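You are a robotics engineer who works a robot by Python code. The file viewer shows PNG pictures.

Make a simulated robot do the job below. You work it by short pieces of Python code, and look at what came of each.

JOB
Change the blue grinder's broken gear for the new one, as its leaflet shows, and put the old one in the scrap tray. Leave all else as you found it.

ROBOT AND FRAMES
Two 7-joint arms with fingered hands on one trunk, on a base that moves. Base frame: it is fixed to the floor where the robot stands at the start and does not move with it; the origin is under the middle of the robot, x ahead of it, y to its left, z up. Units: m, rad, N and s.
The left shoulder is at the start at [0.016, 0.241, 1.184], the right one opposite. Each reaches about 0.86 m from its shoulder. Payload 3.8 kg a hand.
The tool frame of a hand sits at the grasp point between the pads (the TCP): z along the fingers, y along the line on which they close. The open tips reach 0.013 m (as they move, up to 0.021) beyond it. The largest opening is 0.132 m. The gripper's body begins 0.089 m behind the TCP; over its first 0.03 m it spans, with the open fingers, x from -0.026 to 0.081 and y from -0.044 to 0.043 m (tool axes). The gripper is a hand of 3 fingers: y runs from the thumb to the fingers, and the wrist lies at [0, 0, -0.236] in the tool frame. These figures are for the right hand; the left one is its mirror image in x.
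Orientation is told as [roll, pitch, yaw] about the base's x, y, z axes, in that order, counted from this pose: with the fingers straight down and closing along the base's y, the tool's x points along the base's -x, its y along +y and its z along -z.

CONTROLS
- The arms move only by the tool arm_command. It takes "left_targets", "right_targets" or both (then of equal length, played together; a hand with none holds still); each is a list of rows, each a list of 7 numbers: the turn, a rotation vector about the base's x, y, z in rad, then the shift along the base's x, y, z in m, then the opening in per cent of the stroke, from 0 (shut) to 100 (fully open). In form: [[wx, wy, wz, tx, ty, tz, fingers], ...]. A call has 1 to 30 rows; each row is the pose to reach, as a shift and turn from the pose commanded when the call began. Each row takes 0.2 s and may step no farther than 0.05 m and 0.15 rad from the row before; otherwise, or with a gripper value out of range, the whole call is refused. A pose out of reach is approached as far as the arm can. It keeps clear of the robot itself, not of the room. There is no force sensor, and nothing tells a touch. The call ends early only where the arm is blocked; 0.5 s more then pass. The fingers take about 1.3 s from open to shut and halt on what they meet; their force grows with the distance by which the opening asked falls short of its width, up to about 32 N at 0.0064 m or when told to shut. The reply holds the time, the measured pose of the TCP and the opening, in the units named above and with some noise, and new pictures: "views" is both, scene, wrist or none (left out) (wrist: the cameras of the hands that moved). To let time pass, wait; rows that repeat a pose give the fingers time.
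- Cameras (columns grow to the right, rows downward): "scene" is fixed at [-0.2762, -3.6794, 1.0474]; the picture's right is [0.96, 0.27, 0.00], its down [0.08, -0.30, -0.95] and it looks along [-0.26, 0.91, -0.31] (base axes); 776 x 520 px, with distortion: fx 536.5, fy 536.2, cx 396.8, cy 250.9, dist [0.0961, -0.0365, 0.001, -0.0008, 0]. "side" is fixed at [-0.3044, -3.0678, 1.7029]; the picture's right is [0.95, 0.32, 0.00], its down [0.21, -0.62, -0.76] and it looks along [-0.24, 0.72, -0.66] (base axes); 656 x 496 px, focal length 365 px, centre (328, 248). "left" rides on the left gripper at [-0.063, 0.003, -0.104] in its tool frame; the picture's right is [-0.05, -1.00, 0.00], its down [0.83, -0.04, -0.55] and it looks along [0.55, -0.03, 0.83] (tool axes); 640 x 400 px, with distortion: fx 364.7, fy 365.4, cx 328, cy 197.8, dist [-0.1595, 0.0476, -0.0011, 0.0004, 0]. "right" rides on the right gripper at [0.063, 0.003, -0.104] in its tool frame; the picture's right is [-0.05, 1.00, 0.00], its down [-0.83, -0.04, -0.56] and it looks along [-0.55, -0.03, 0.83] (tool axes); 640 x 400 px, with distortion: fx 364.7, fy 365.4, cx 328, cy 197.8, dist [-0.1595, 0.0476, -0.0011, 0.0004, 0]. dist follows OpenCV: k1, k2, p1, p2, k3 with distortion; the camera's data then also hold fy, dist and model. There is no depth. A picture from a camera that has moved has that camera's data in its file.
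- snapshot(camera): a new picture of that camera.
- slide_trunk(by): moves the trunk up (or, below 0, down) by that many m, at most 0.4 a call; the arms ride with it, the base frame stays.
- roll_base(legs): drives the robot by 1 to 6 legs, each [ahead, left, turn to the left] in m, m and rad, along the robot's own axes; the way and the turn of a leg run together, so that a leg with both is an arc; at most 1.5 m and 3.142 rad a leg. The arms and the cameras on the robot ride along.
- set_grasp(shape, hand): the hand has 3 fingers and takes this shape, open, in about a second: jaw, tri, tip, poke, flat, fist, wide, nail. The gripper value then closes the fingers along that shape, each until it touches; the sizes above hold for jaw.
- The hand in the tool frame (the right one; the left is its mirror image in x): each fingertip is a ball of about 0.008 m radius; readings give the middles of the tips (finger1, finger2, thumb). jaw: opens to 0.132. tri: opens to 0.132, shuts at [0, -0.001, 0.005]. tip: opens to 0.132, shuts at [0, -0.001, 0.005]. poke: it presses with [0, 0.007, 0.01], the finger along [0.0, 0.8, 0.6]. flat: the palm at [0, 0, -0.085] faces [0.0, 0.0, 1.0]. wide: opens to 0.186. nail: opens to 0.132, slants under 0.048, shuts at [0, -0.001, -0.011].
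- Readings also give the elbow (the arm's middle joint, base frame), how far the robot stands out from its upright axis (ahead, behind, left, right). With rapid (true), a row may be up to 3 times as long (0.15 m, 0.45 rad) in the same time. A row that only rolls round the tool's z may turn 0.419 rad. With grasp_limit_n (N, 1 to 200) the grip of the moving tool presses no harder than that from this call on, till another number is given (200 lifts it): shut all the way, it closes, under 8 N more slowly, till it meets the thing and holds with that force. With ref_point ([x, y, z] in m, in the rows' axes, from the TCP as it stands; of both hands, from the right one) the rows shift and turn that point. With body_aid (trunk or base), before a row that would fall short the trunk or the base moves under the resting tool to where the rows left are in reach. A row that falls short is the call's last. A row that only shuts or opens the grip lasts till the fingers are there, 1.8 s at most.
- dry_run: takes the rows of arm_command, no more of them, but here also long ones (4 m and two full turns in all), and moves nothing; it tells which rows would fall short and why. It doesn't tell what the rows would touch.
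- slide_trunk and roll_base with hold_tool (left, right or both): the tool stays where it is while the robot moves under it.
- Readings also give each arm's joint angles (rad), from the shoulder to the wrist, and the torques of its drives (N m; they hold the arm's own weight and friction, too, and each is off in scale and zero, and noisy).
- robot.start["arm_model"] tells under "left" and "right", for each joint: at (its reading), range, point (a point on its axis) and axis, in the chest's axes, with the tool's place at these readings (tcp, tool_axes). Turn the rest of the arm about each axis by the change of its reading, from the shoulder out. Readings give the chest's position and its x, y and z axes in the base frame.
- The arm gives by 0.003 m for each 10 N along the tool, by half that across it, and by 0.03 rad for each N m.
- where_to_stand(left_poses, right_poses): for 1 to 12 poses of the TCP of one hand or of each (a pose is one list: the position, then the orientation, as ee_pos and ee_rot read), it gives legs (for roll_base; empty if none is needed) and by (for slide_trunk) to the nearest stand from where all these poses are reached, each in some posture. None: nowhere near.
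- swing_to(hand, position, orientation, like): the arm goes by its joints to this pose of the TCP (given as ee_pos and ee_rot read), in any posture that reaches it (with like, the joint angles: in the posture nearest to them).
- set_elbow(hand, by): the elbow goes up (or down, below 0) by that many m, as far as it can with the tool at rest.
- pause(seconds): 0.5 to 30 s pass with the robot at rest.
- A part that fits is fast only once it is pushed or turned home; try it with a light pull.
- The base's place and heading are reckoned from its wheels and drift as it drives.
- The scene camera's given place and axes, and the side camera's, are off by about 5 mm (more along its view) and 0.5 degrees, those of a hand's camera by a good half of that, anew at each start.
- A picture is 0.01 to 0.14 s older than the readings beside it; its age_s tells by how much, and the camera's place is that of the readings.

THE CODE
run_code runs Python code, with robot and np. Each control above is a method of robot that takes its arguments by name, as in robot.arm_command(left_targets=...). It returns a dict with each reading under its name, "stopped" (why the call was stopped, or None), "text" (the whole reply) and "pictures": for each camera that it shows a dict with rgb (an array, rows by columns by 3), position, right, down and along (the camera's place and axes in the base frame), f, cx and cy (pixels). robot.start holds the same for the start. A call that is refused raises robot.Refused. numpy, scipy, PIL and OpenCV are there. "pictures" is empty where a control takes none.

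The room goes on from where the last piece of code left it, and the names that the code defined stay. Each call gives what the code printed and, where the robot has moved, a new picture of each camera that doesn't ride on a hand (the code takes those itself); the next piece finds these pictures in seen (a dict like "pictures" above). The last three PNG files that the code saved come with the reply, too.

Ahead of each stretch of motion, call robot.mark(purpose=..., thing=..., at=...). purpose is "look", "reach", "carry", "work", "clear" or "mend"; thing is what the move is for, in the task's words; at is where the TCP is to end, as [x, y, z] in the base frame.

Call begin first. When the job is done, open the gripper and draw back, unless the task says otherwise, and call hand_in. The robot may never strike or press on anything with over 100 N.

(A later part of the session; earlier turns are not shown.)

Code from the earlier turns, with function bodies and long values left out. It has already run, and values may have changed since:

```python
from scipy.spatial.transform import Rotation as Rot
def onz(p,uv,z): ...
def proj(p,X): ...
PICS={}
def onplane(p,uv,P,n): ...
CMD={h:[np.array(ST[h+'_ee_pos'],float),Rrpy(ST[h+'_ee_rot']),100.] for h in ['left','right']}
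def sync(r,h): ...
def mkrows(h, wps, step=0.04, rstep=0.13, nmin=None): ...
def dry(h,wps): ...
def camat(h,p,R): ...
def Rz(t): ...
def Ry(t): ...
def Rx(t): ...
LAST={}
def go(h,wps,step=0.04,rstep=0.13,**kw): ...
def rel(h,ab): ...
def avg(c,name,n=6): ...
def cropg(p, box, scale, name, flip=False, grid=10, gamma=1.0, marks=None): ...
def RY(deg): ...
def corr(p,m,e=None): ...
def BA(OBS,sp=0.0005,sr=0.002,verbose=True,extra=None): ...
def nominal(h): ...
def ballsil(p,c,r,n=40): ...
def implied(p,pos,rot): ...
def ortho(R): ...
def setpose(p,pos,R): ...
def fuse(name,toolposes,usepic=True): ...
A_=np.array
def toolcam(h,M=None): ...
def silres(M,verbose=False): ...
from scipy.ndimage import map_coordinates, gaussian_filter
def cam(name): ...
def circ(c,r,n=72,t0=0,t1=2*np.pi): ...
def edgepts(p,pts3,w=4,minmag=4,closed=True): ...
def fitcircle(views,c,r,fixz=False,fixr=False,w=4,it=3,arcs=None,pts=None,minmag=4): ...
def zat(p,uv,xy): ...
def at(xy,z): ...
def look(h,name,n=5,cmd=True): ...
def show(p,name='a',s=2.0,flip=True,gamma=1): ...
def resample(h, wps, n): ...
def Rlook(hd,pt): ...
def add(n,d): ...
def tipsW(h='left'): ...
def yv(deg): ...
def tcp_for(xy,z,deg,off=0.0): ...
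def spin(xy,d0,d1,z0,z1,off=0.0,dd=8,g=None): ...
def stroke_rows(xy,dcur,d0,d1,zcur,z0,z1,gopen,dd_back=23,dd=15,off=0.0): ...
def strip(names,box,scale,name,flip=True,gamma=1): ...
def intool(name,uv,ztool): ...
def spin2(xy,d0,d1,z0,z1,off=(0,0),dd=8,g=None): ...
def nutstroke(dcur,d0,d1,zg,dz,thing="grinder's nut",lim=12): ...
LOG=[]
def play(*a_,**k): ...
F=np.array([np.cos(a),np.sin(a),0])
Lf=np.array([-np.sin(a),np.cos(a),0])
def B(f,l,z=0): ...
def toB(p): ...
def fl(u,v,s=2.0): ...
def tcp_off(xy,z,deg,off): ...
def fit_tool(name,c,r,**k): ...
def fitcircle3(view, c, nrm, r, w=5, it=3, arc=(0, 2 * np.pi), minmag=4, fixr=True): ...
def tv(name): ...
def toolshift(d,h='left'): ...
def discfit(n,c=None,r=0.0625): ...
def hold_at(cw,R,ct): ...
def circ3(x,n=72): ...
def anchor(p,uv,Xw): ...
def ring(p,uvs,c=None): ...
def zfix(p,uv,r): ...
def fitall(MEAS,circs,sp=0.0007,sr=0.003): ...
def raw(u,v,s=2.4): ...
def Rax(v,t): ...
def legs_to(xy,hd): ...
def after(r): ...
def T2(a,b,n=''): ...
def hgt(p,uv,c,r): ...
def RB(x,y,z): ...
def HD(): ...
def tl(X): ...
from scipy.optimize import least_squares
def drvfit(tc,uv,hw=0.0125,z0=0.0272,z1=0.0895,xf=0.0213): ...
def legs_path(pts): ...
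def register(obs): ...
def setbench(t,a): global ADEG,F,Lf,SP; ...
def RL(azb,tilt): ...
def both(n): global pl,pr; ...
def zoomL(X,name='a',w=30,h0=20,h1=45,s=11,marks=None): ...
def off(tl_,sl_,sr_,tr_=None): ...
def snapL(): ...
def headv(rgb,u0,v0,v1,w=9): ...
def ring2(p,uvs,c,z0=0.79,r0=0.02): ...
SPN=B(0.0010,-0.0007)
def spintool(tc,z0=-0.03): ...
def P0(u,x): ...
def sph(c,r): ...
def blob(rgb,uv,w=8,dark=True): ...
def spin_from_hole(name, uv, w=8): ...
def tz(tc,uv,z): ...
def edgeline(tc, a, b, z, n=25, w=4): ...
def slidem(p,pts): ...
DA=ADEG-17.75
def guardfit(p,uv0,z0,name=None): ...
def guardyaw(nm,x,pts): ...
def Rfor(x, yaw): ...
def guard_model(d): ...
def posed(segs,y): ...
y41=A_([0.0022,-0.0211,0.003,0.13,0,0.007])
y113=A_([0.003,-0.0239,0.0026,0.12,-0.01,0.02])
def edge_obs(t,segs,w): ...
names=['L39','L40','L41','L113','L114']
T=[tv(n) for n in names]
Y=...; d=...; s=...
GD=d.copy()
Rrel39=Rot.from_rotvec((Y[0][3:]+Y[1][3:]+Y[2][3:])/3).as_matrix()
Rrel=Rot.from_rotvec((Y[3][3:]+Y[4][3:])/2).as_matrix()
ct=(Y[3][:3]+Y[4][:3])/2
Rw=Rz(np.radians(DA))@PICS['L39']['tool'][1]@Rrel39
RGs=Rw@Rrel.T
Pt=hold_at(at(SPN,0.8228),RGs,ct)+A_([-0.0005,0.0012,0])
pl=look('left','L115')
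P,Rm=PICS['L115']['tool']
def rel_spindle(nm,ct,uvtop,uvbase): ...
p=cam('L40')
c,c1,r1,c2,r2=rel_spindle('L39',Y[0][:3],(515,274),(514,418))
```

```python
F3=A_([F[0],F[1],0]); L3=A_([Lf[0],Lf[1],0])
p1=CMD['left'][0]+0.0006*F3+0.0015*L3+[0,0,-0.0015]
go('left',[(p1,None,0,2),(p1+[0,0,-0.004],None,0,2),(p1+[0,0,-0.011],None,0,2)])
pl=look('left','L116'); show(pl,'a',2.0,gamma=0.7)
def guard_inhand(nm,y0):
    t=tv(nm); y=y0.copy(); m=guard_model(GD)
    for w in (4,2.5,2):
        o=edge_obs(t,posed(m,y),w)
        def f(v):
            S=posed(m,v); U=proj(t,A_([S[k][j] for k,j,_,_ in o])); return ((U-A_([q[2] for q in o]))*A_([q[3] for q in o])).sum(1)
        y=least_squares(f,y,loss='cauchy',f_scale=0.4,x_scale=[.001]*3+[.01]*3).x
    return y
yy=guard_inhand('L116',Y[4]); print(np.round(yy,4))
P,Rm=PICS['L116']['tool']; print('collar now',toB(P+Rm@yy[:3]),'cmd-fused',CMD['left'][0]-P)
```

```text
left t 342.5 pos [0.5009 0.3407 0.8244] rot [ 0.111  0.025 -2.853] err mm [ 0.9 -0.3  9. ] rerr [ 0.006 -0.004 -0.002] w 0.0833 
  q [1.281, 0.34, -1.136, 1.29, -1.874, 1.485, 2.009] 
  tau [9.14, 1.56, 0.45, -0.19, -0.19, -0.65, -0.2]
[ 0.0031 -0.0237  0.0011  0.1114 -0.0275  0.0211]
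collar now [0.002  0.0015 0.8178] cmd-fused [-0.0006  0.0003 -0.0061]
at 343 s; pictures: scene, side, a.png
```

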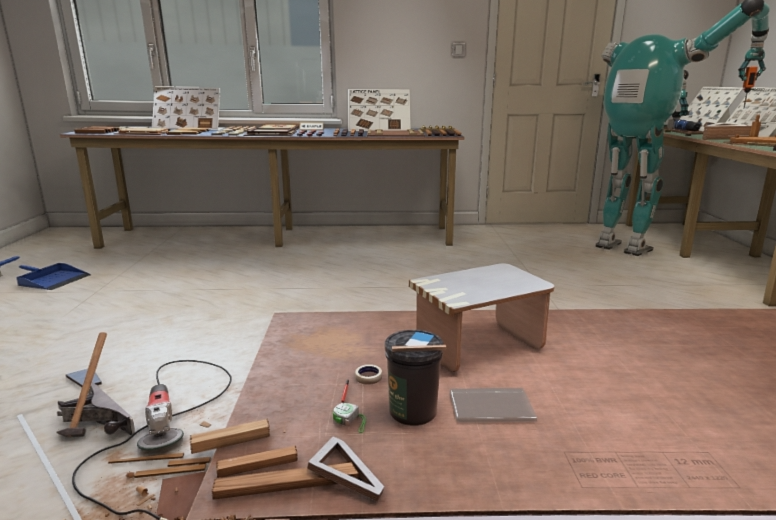

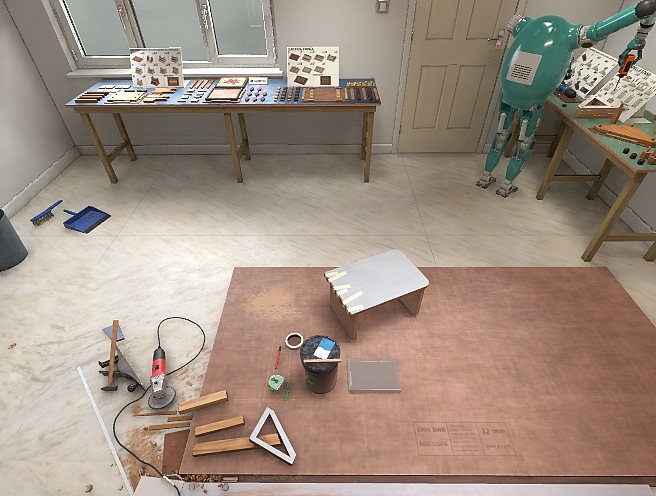

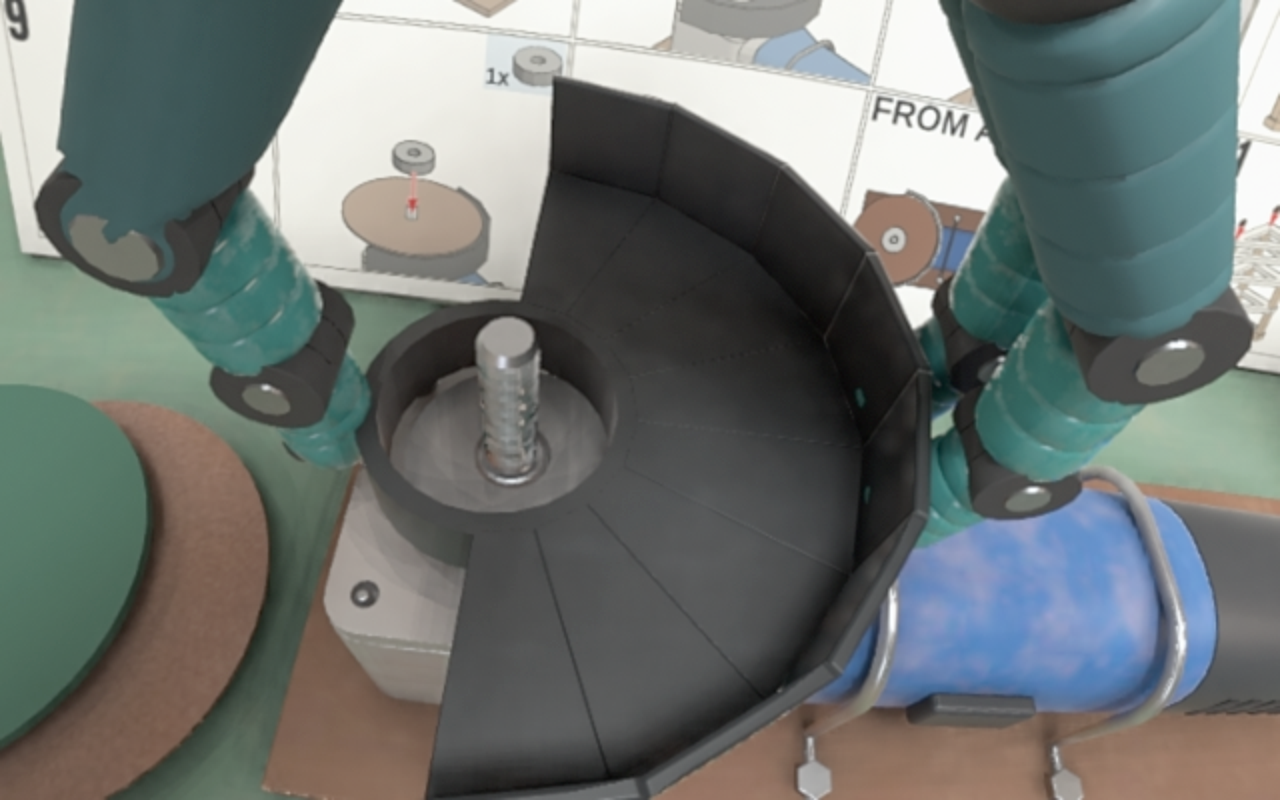

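```python
P,Rm=PICS['L116']['tool']; print(P,LAST['left_ee_pos'])
c,c1,r1,c2,r2=rel_spindle('L116',yy[:3],(507,335),(513,455))
p=cam('L116'); cropg(p,(320,120,470,260),7,'a',flip=True,gamma=0.7,marks=[proj(p,circ(c1,r1,24)),proj(p,circ(c2,r2,36)),proj(p,circ(at(c2,0.804),0.021,72)),proj(p,circ(c-[0,0,0.0157],0.0213,72))])
for l in LOG[-4:]: print(l['left_ee_pos'],l['cmdL'][0],l['left_joint angles'])
```

```text
[0.5006 0.3406 0.8215] [0.5009, 0.3407, 0.8244]
L116 collar [0.002  0.0015 0.8178] top [-0.0003 -0.0008  0.8397] 0.0039 base [ 0.0013 -0.001   0.804 ] 0.0076
[0.4858, 0.0218, 0.7418] [0.485  0.0241 0.7402] [1.187, -0.162, -1.506, 1.449, -2.128, 1.443, 2.494]
[0.5014, 0.3347, 0.8721] [0.5002 0.3383 0.8715] [1.339, 0.365, -1.086, 1.349, -1.812, 1.571, 2.051]
[0.5011, 0.3353, 0.8294] [0.4998 0.3394 0.8279] [1.286, 0.342, -1.131, 1.309, -1.869, 1.497, 2.025]
[0.5009, 0.3407, 0.8244] [0.5    0.341  0.8154] [1.281, 0.34, -1.136, 1.29, -1.874, 1.485, 2.009]
at 343 s; pictures: a.png
```

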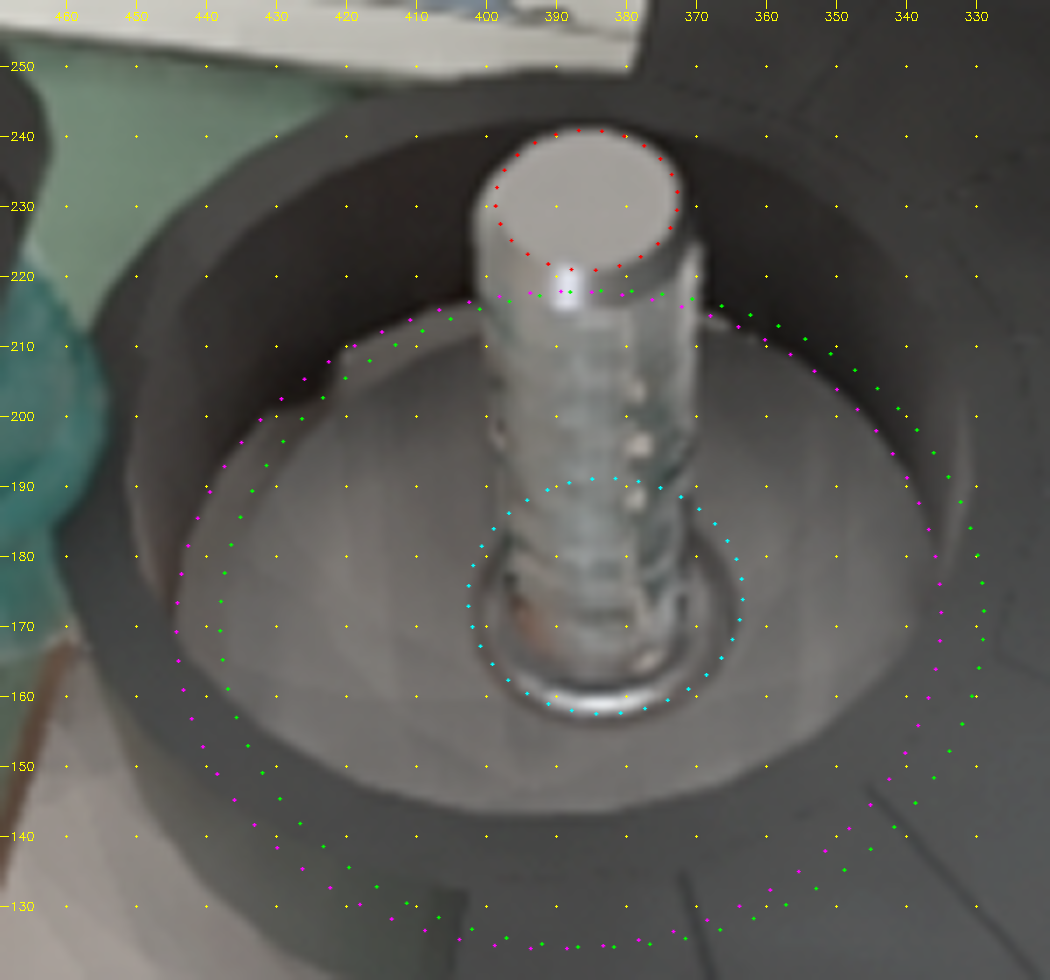

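```python
robot.mark(purpose='mend',thing="grinder's guard",at=list(hold_at(at(SPN,0.803),RGs,ct)))
p0=CMD['left'][0].copy(); R0c=CMD['left'][1].copy()
p1=at(p0,0.8218)
go('left',[(p1,None,0,1),(p1-0.0032*L3+[0,0,-0.0005],None,0,4),(None,None,0,1)])
pl=look('left','L117',cmd=False); show(pl,'a',2.0,gamma=0.7)
yy=guard_inhand('L117',yy); print(np.round(yy,4))
c,c1,r1,c2,r2=rel_spindle('L117',yy[:3],(497,335),(503,455))
p=cam('L117'); cropg(p,(320,120,470,260),7,'b',flip=True,gamma=0.7,marks=[proj(p,circ(c1,r1,24)),proj(p,circ(c2,r2,36)),proj(p,circ(at(c2,0.804),0.021,72)),proj(p,circ(c-[0,0,0.0157],0.0213,72))])
```

```text
left t 344.0 pos [0.5017 0.3366 0.8216] rot [ 0.114  0.022 -2.85 ] err mm [ 0.9 -1.3  0.3] rerr [ 0.002 -0.002  0.001] w 0.0828 
  q [1.278, 0.339, -1.136, 1.3, -1.874, 1.484, 2.019] 
  tau [15.48, 3.91, 8.2, 2.53, 0.29, -0.14, -0.24]
[ 0.0033 -0.0241  0.0025  0.1046 -0.0218  0.0213]
L117 collar [ 0.0019 -0.0025  0.8173] top [-0.0004 -0.0026  0.8397] 0.0041 base [-0.     -0.0052  0.804 ] 0.0075
at 344 s; pictures: scene, side, a.png, b.png
```

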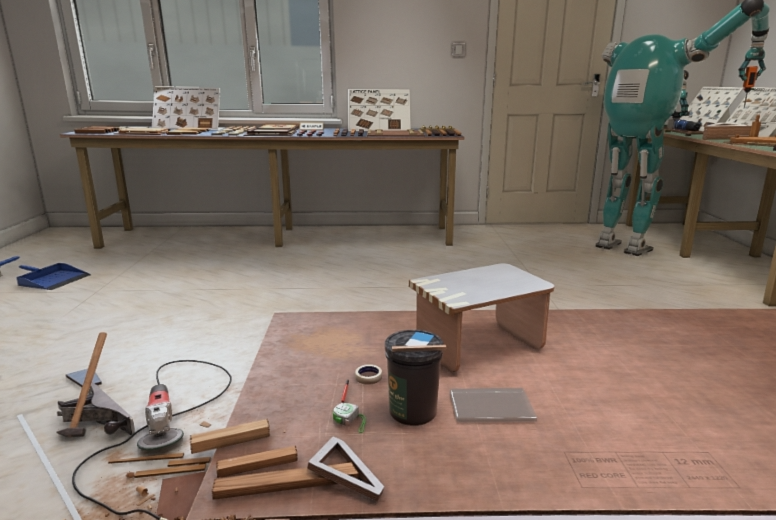

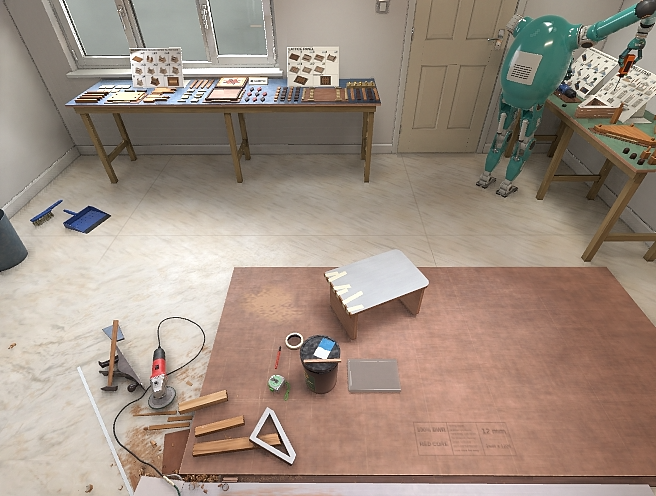

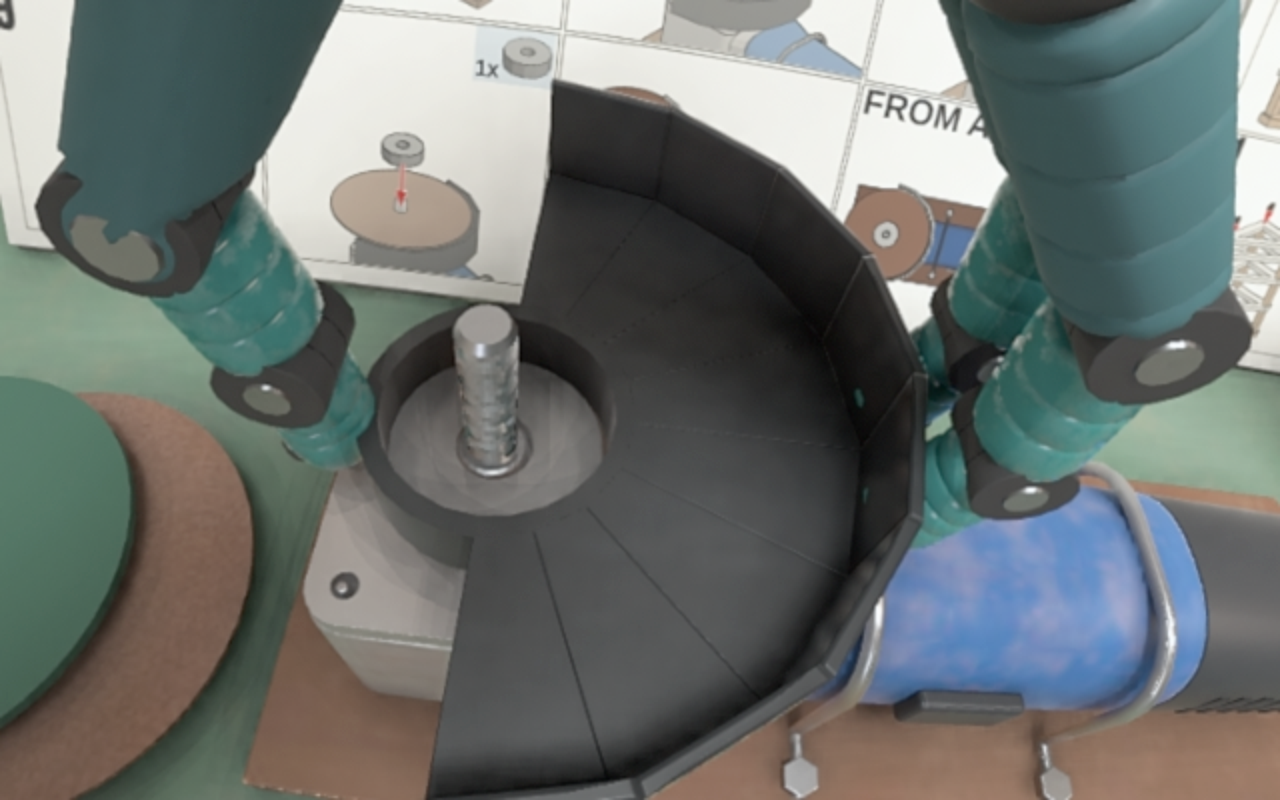

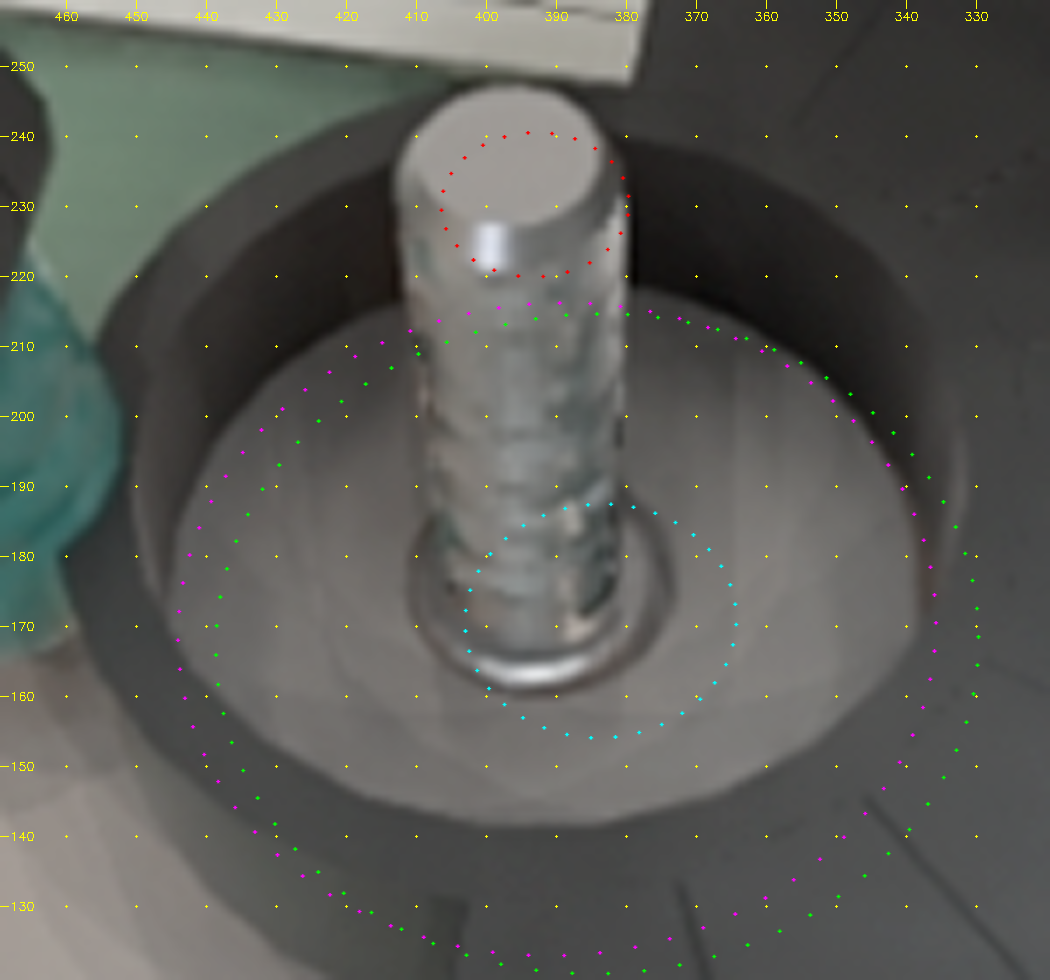

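```python
p0=CMD['left'][0].copy()
robot.mark(purpose='work',thing="grinder's guard",at=list(at(p0,0.808)))
go('left',[(at(p0+0.0004*L3,0.8075),None,0,5)])
pl=look('left','L118',cmd=False); show(pl,'a',2.0,gamma=0.7)
yy=guard_inhand('L118',yy); print(np.round(yy,4))
P,Rm=PICS['L118']['tool']; print('collar now',toB(P+Rm@yy[:3]))
cropg(cam('L118'),(320,130,470,280),6.5,'b',flip=True,gamma=0.7)
cropg(cam('L39'),(310,130,460,280),6.5,'c',flip=True,gamma=0.7)
```

```text
left t 345.2 pos [0.5011 0.3364 0.8107] rot [ 0.112  0.024 -2.849] err mm [ 0.4 -1.9  3.2] rerr [ 0.005 -0.003  0.002] w 0.0828 
  q [1.264, 0.33, -1.148, 1.279, -1.887, 1.463, 2.007] 
  tau [13.78, 3.06, 6.07, 2.87, 0.15, -0.42, -0.16]
[ 0.0032 -0.024   0.0022  0.1072 -0.0265  0.021 ]
collar now [ 0.001  -0.0022  0.8062]
at 345 s; pictures: scene, side, a.png, b.png, c.png
```

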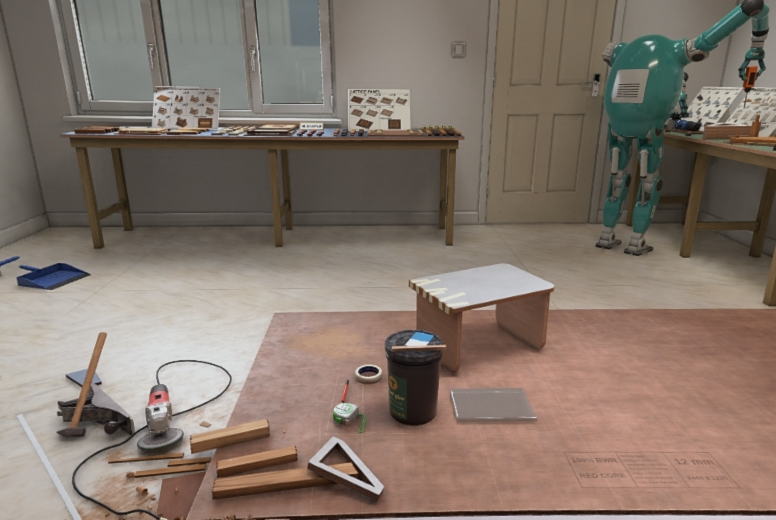

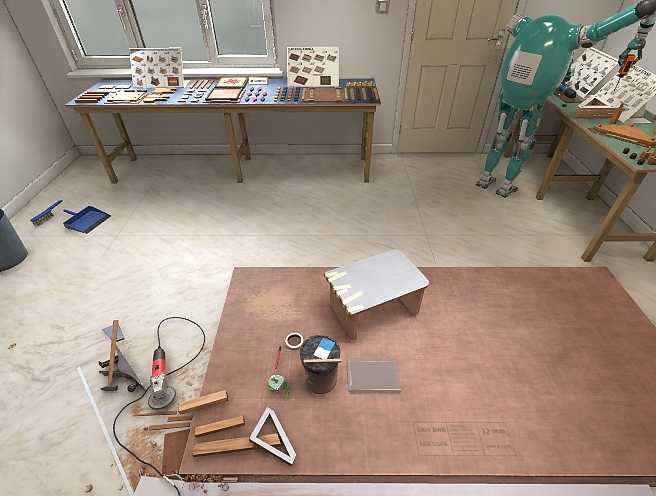

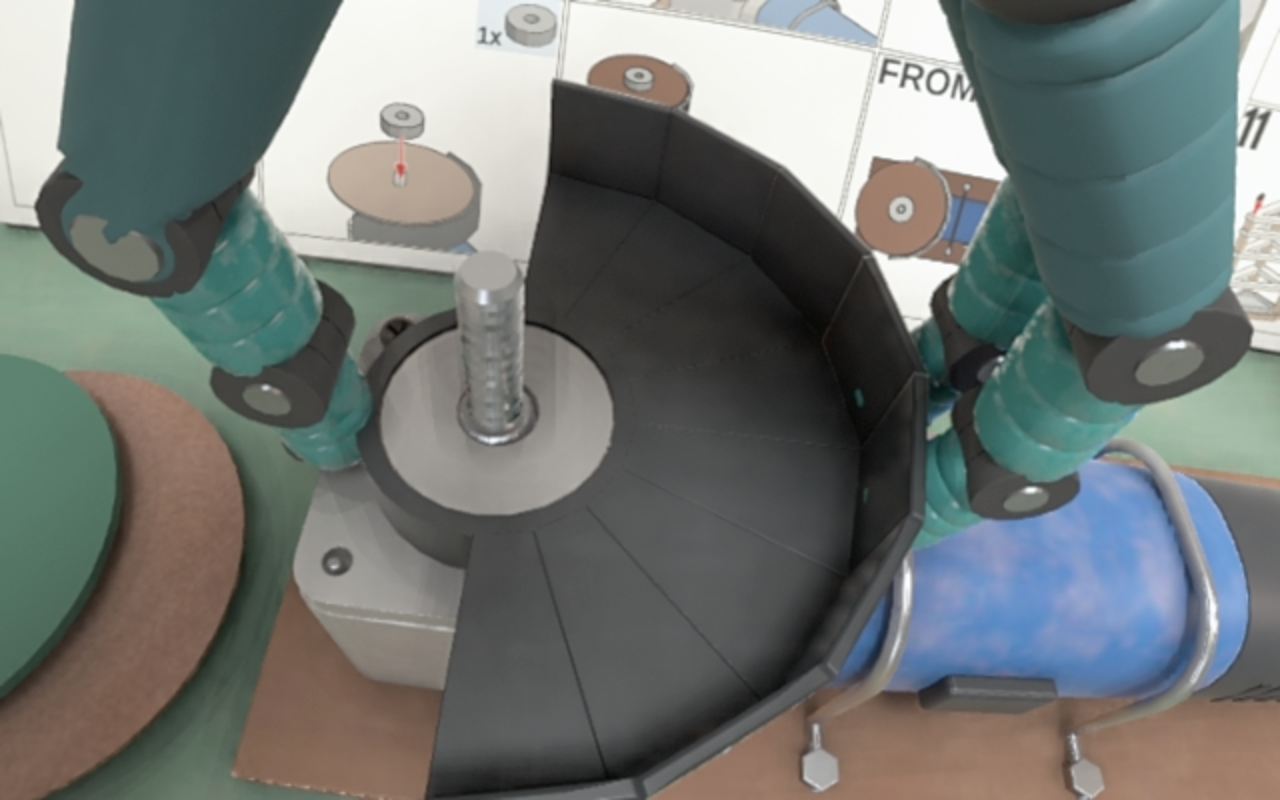

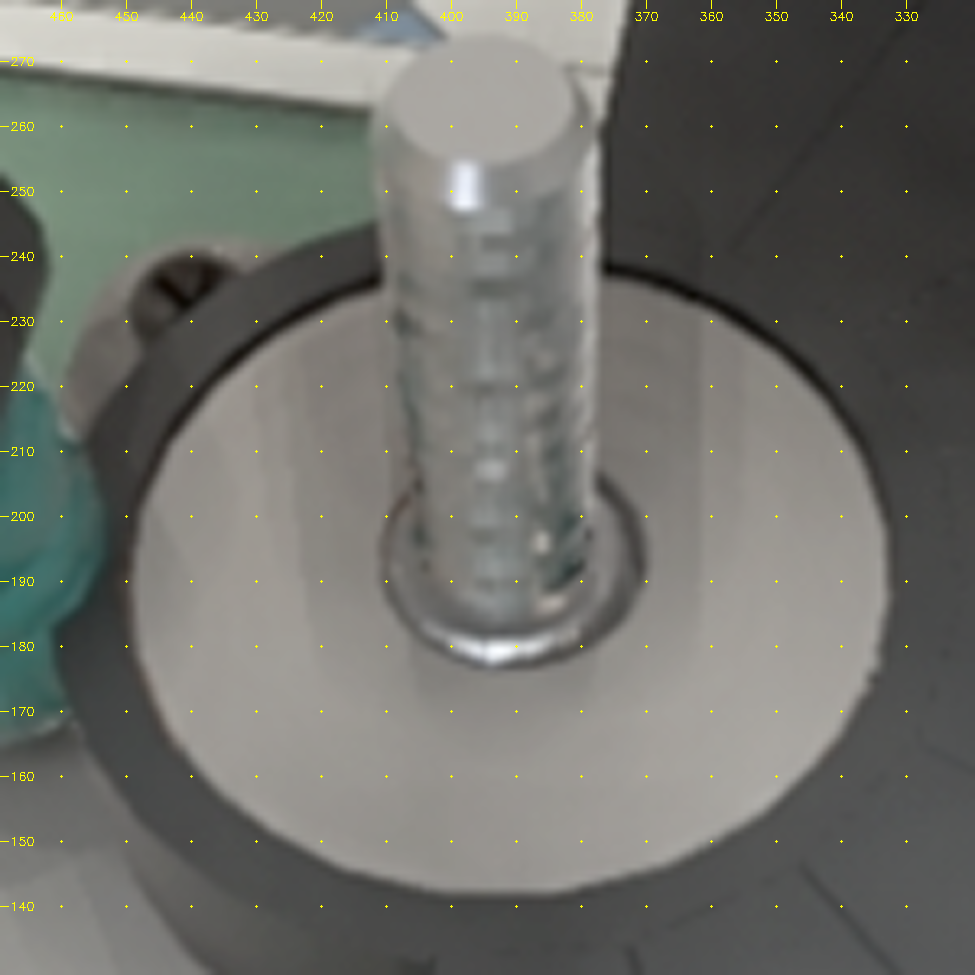

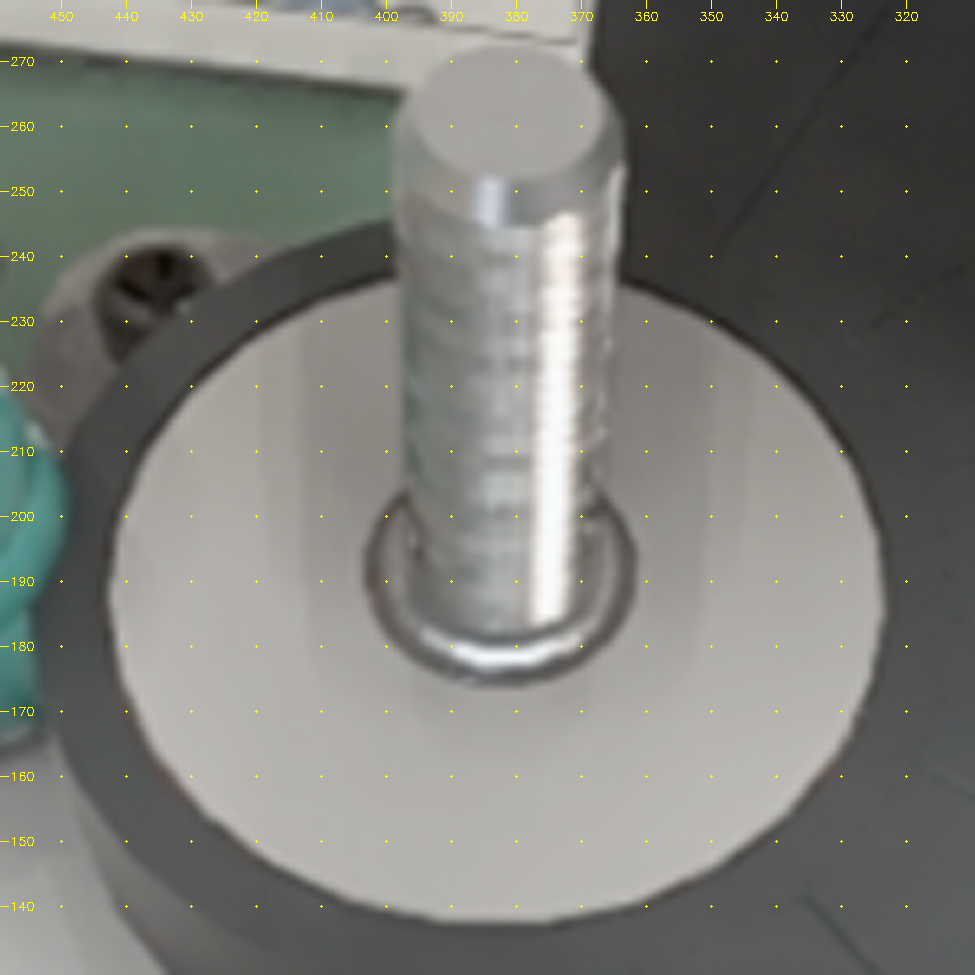

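```python
p0=CMD['left'][0].copy()
go('left',[(at(p0,0.802),None,0,3),(None,None,0,1)])
pl=look('left','L119',cmd=False); show(pl,'a',2.0,gamma=0.7)
yy=guard_inhand('L119',yy); print(np.round(yy,4))
P,Rm=PICS['L119']['tool']; print('collar now',toB(P+Rm@yy[:3]))
cropg(cam('L119'),(320,130,470,280),6.5,'b',flip=True,gamma=0.7)
```

```text
left t 346.1 pos [0.5    0.3378 0.8079] rot [ 0.109  0.025 -2.849] err mm [-0.7 -0.5  5.9] rerr [ 0.008 -0.003  0.002] w 0.0827 
  q [1.262, 0.328, -1.15, 1.276, -1.892, 1.459, 2.005] 
  tau [9.78, 1.22, 2.36, 1.41, 0.25, -0.73, -0.21]
[ 0.003  -0.024   0.0015  0.1002 -0.0294  0.0223]
collar now [ 0.0001 -0.0009  0.805 ]
at 346 s; pictures: scene, side, a.png, b.png
```

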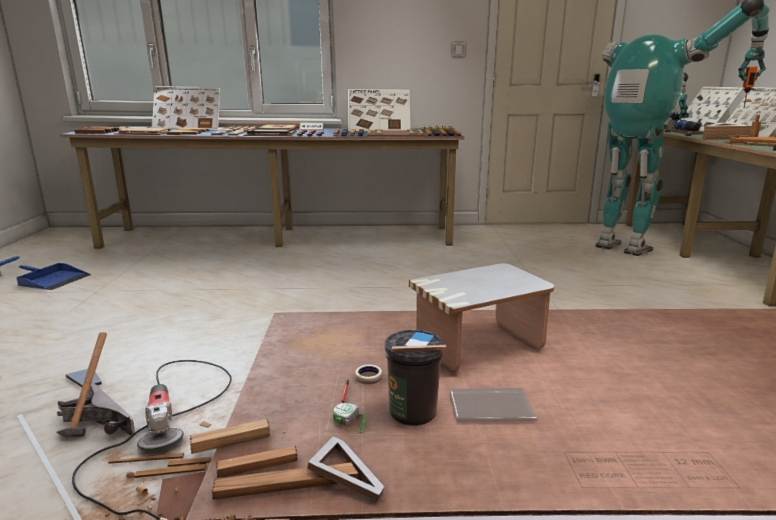

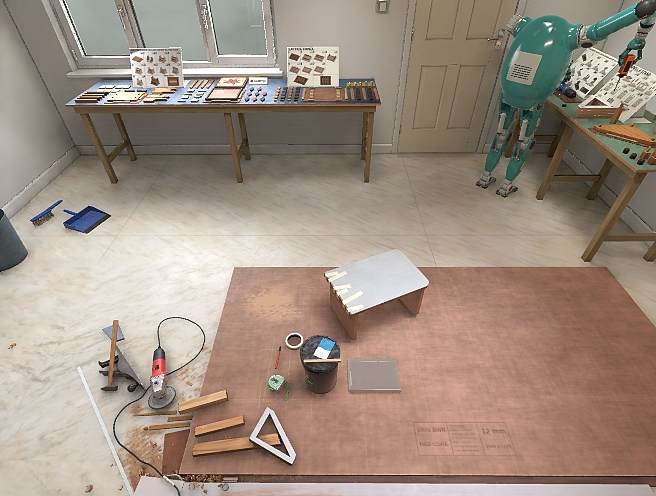

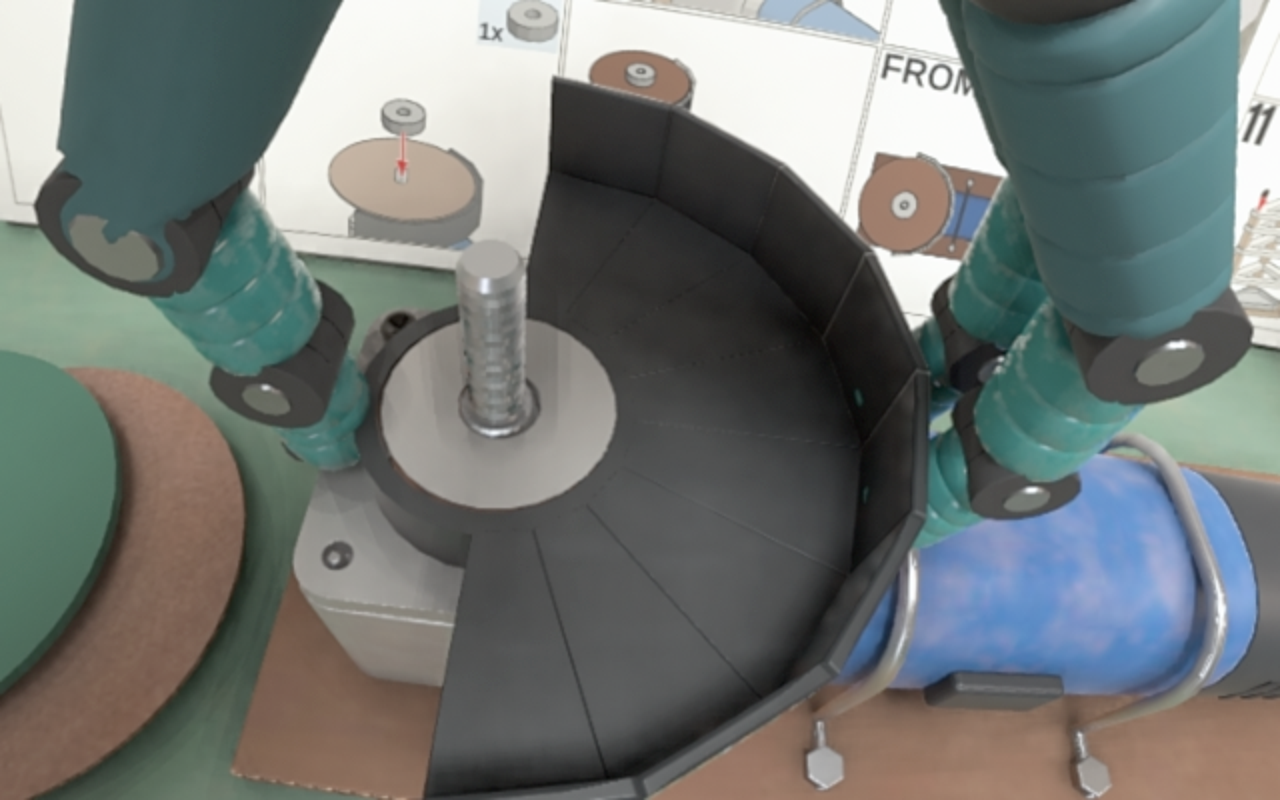

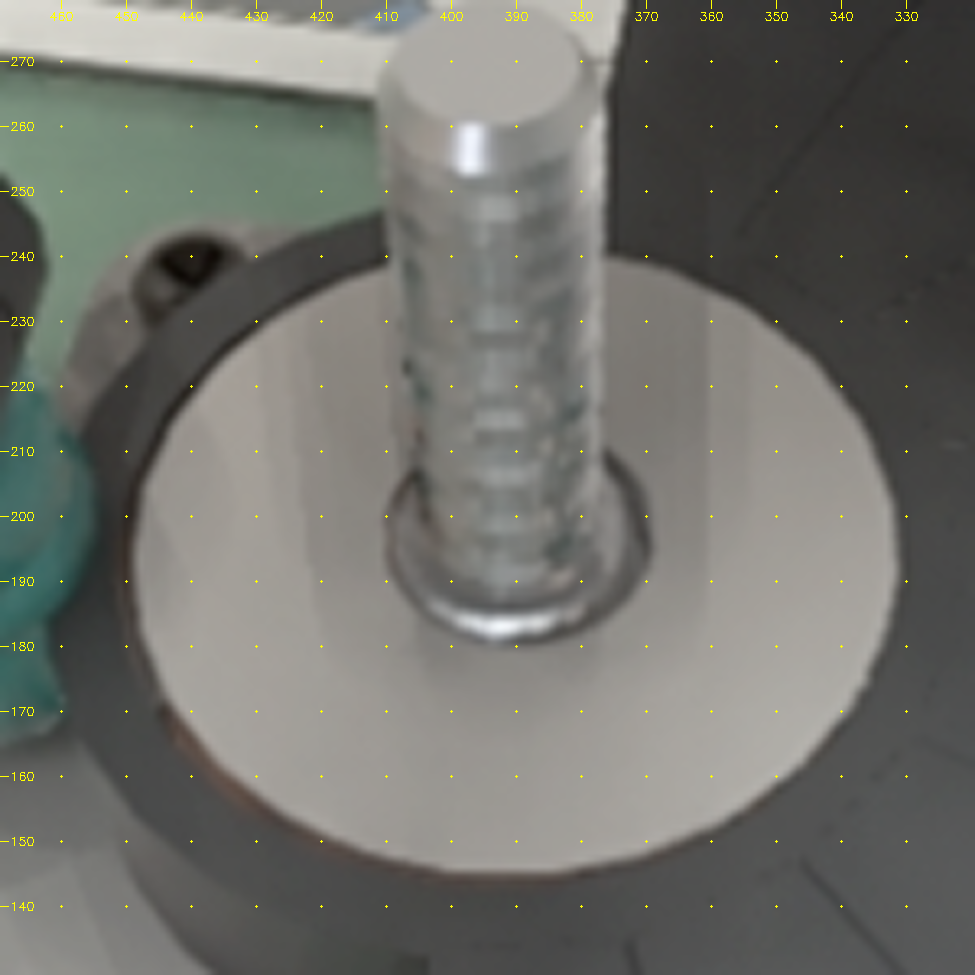

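```python
p0=CMD['left'][0].copy()
go('left',[(at(p0,0.8118),None,0,3),(None,None,0,1)])
pl=look('left','L120',cmd=False)
yy=guard_inhand('L120',yy); print(np.round(yy,4))
P,Rm=PICS['L120']['tool']; print('collar now',toB(P+Rm@yy[:3]),P)
cropg(cam('L120'),(320,130,470,280),6.5,'a',flip=True,gamma=0.7)
cropg(cam('L38'),(325,70,445,190),8,'b',flip=True,gamma=0.7)
```

```text
left t 347.0 pos [0.4995 0.3373 0.8107] rot [ 0.109  0.021 -2.851] err mm [-1.2 -1.  -1.1] rerr [ 0.007  0.001 -0.   ] w 0.0826 
  q [1.267, 0.333, -1.15, 1.29, -1.888, 1.468, 2.016] 
  tau [18.38, 2.54, 11.25, 5.2, 0.84, -0.39, -0.17]
[ 0.0033 -0.0244  0.0031  0.1014 -0.0228  0.0234]
collar now [ 0.0006 -0.0014  0.8048] [0.5    0.337  0.8104]
at 347 s; pictures: scene, side, a.png, b.png
```

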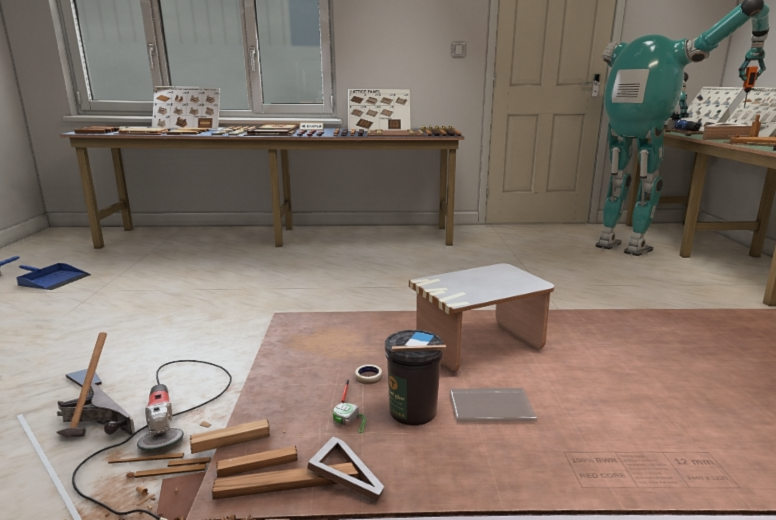

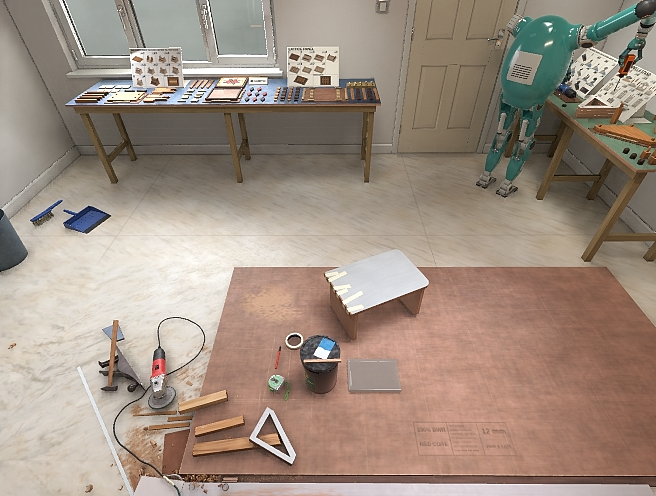

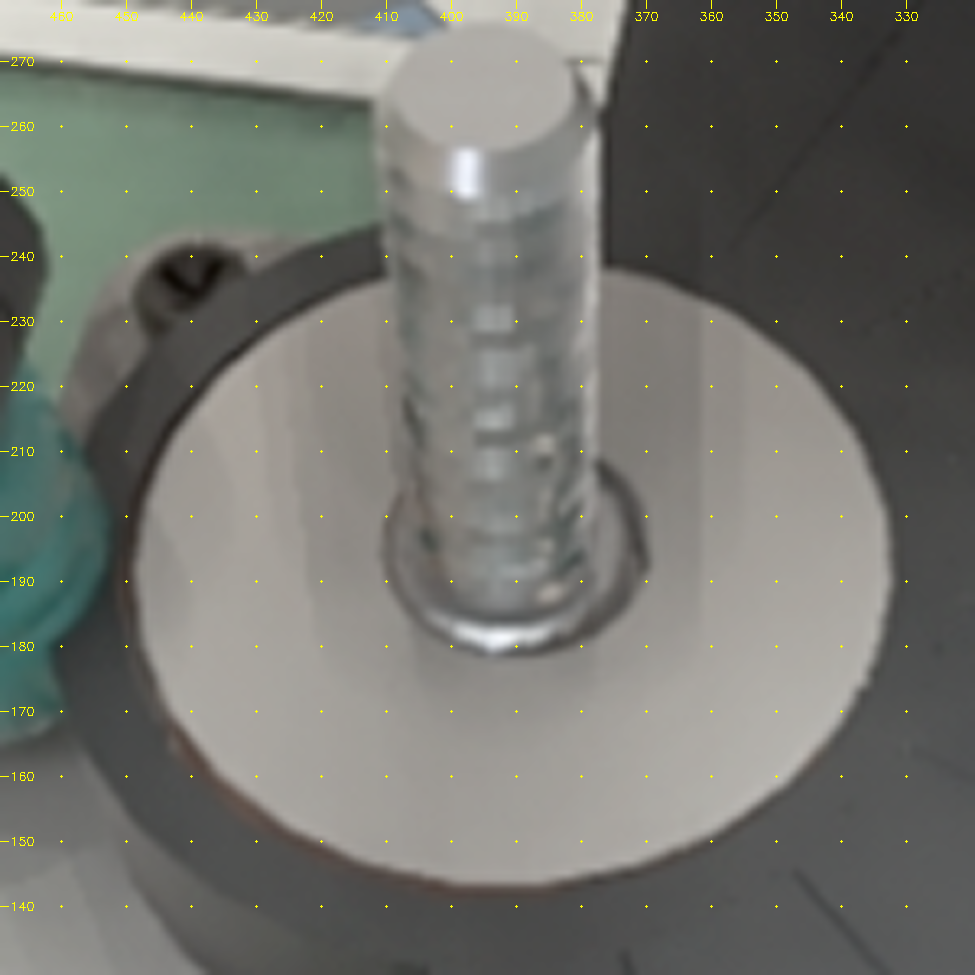

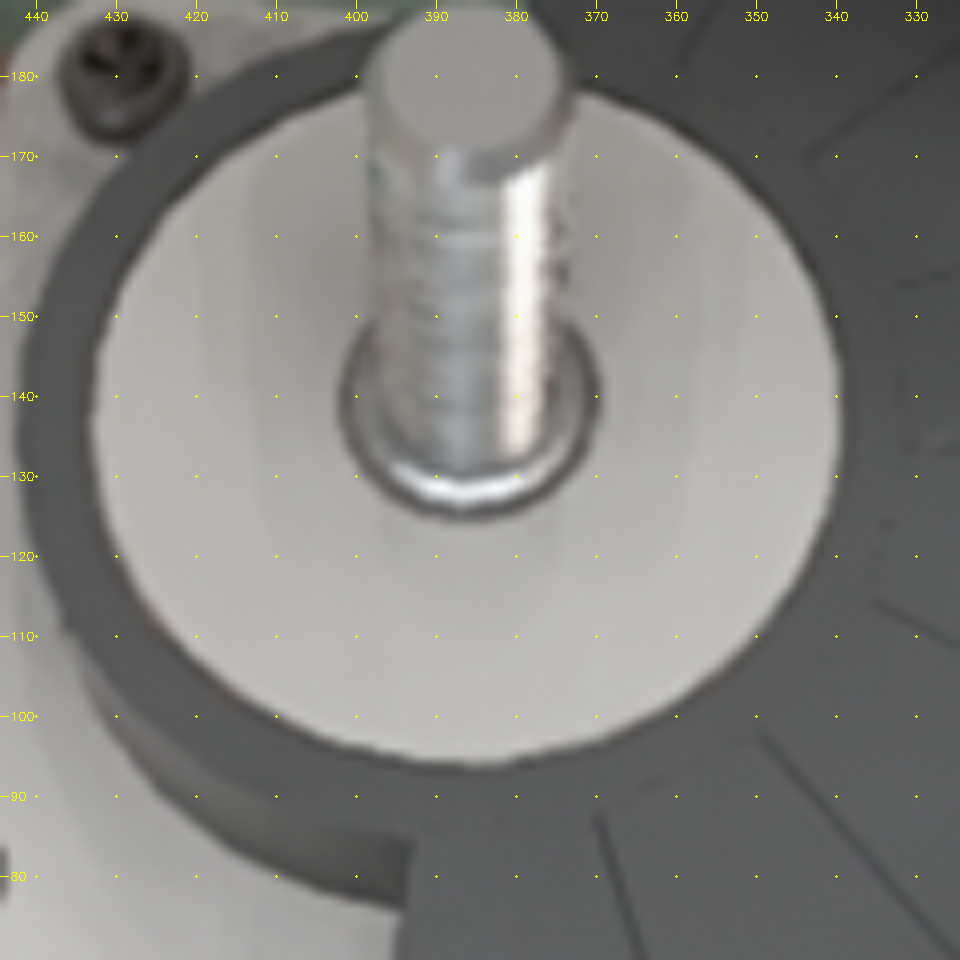

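```python
p0=CMD['left'][0].copy()
robot.mark(purpose='clear',thing="grinder's guard",at=list(at(p0,0.87)))
go('left',[(at(p0,0.8095),None,0,1),(None,None,80,1)],quiet=True)
print(LAST['left_width'])
go('left',[(at(p0,0.835),None,80,1),(at(p0,0.872),None,80,1)],quiet=True)
pl=look('left','L121'); show(pl,'a',2.0,gamma=0.7)
S0=B(-0.103,-0.3527,0.782)
robot.mark(purpose='reach',thing="grinder's spacer",at=list(at(S0,0.738)))
Rs=RY(105.6); Rmid=Rot.from_rotvec(0.7*Rot.from_matrix(Rs@CMD['left'][1].T).as_rotvec()).as_matrix()@CMD['left'][1]
go('left',[(B(-0.08,-0.27,0.865),Rmid,40),(S0,Rs,32,4)])
pl=look('left','L122'); show(pl,'b',2.0,gamma=0.7)
```

```text
0.1058
left t 352.4 pos [ 0.4894 -0.0074  0.7838] rot [0.003 0.001 1.844] err mm [-1.8 -2.   1.8] rerr [-0.002  0.003  0.001] w 0.0409 
  q [1.408, -0.26, -1.536, 1.442, -1.957, 1.452, 1.295] 
  tau [9.74, -0.6, 8.05, 1.99, 0.14, 0.04, -0.22]
at 352 s; pictures: scene, side, a.png, b.png
```

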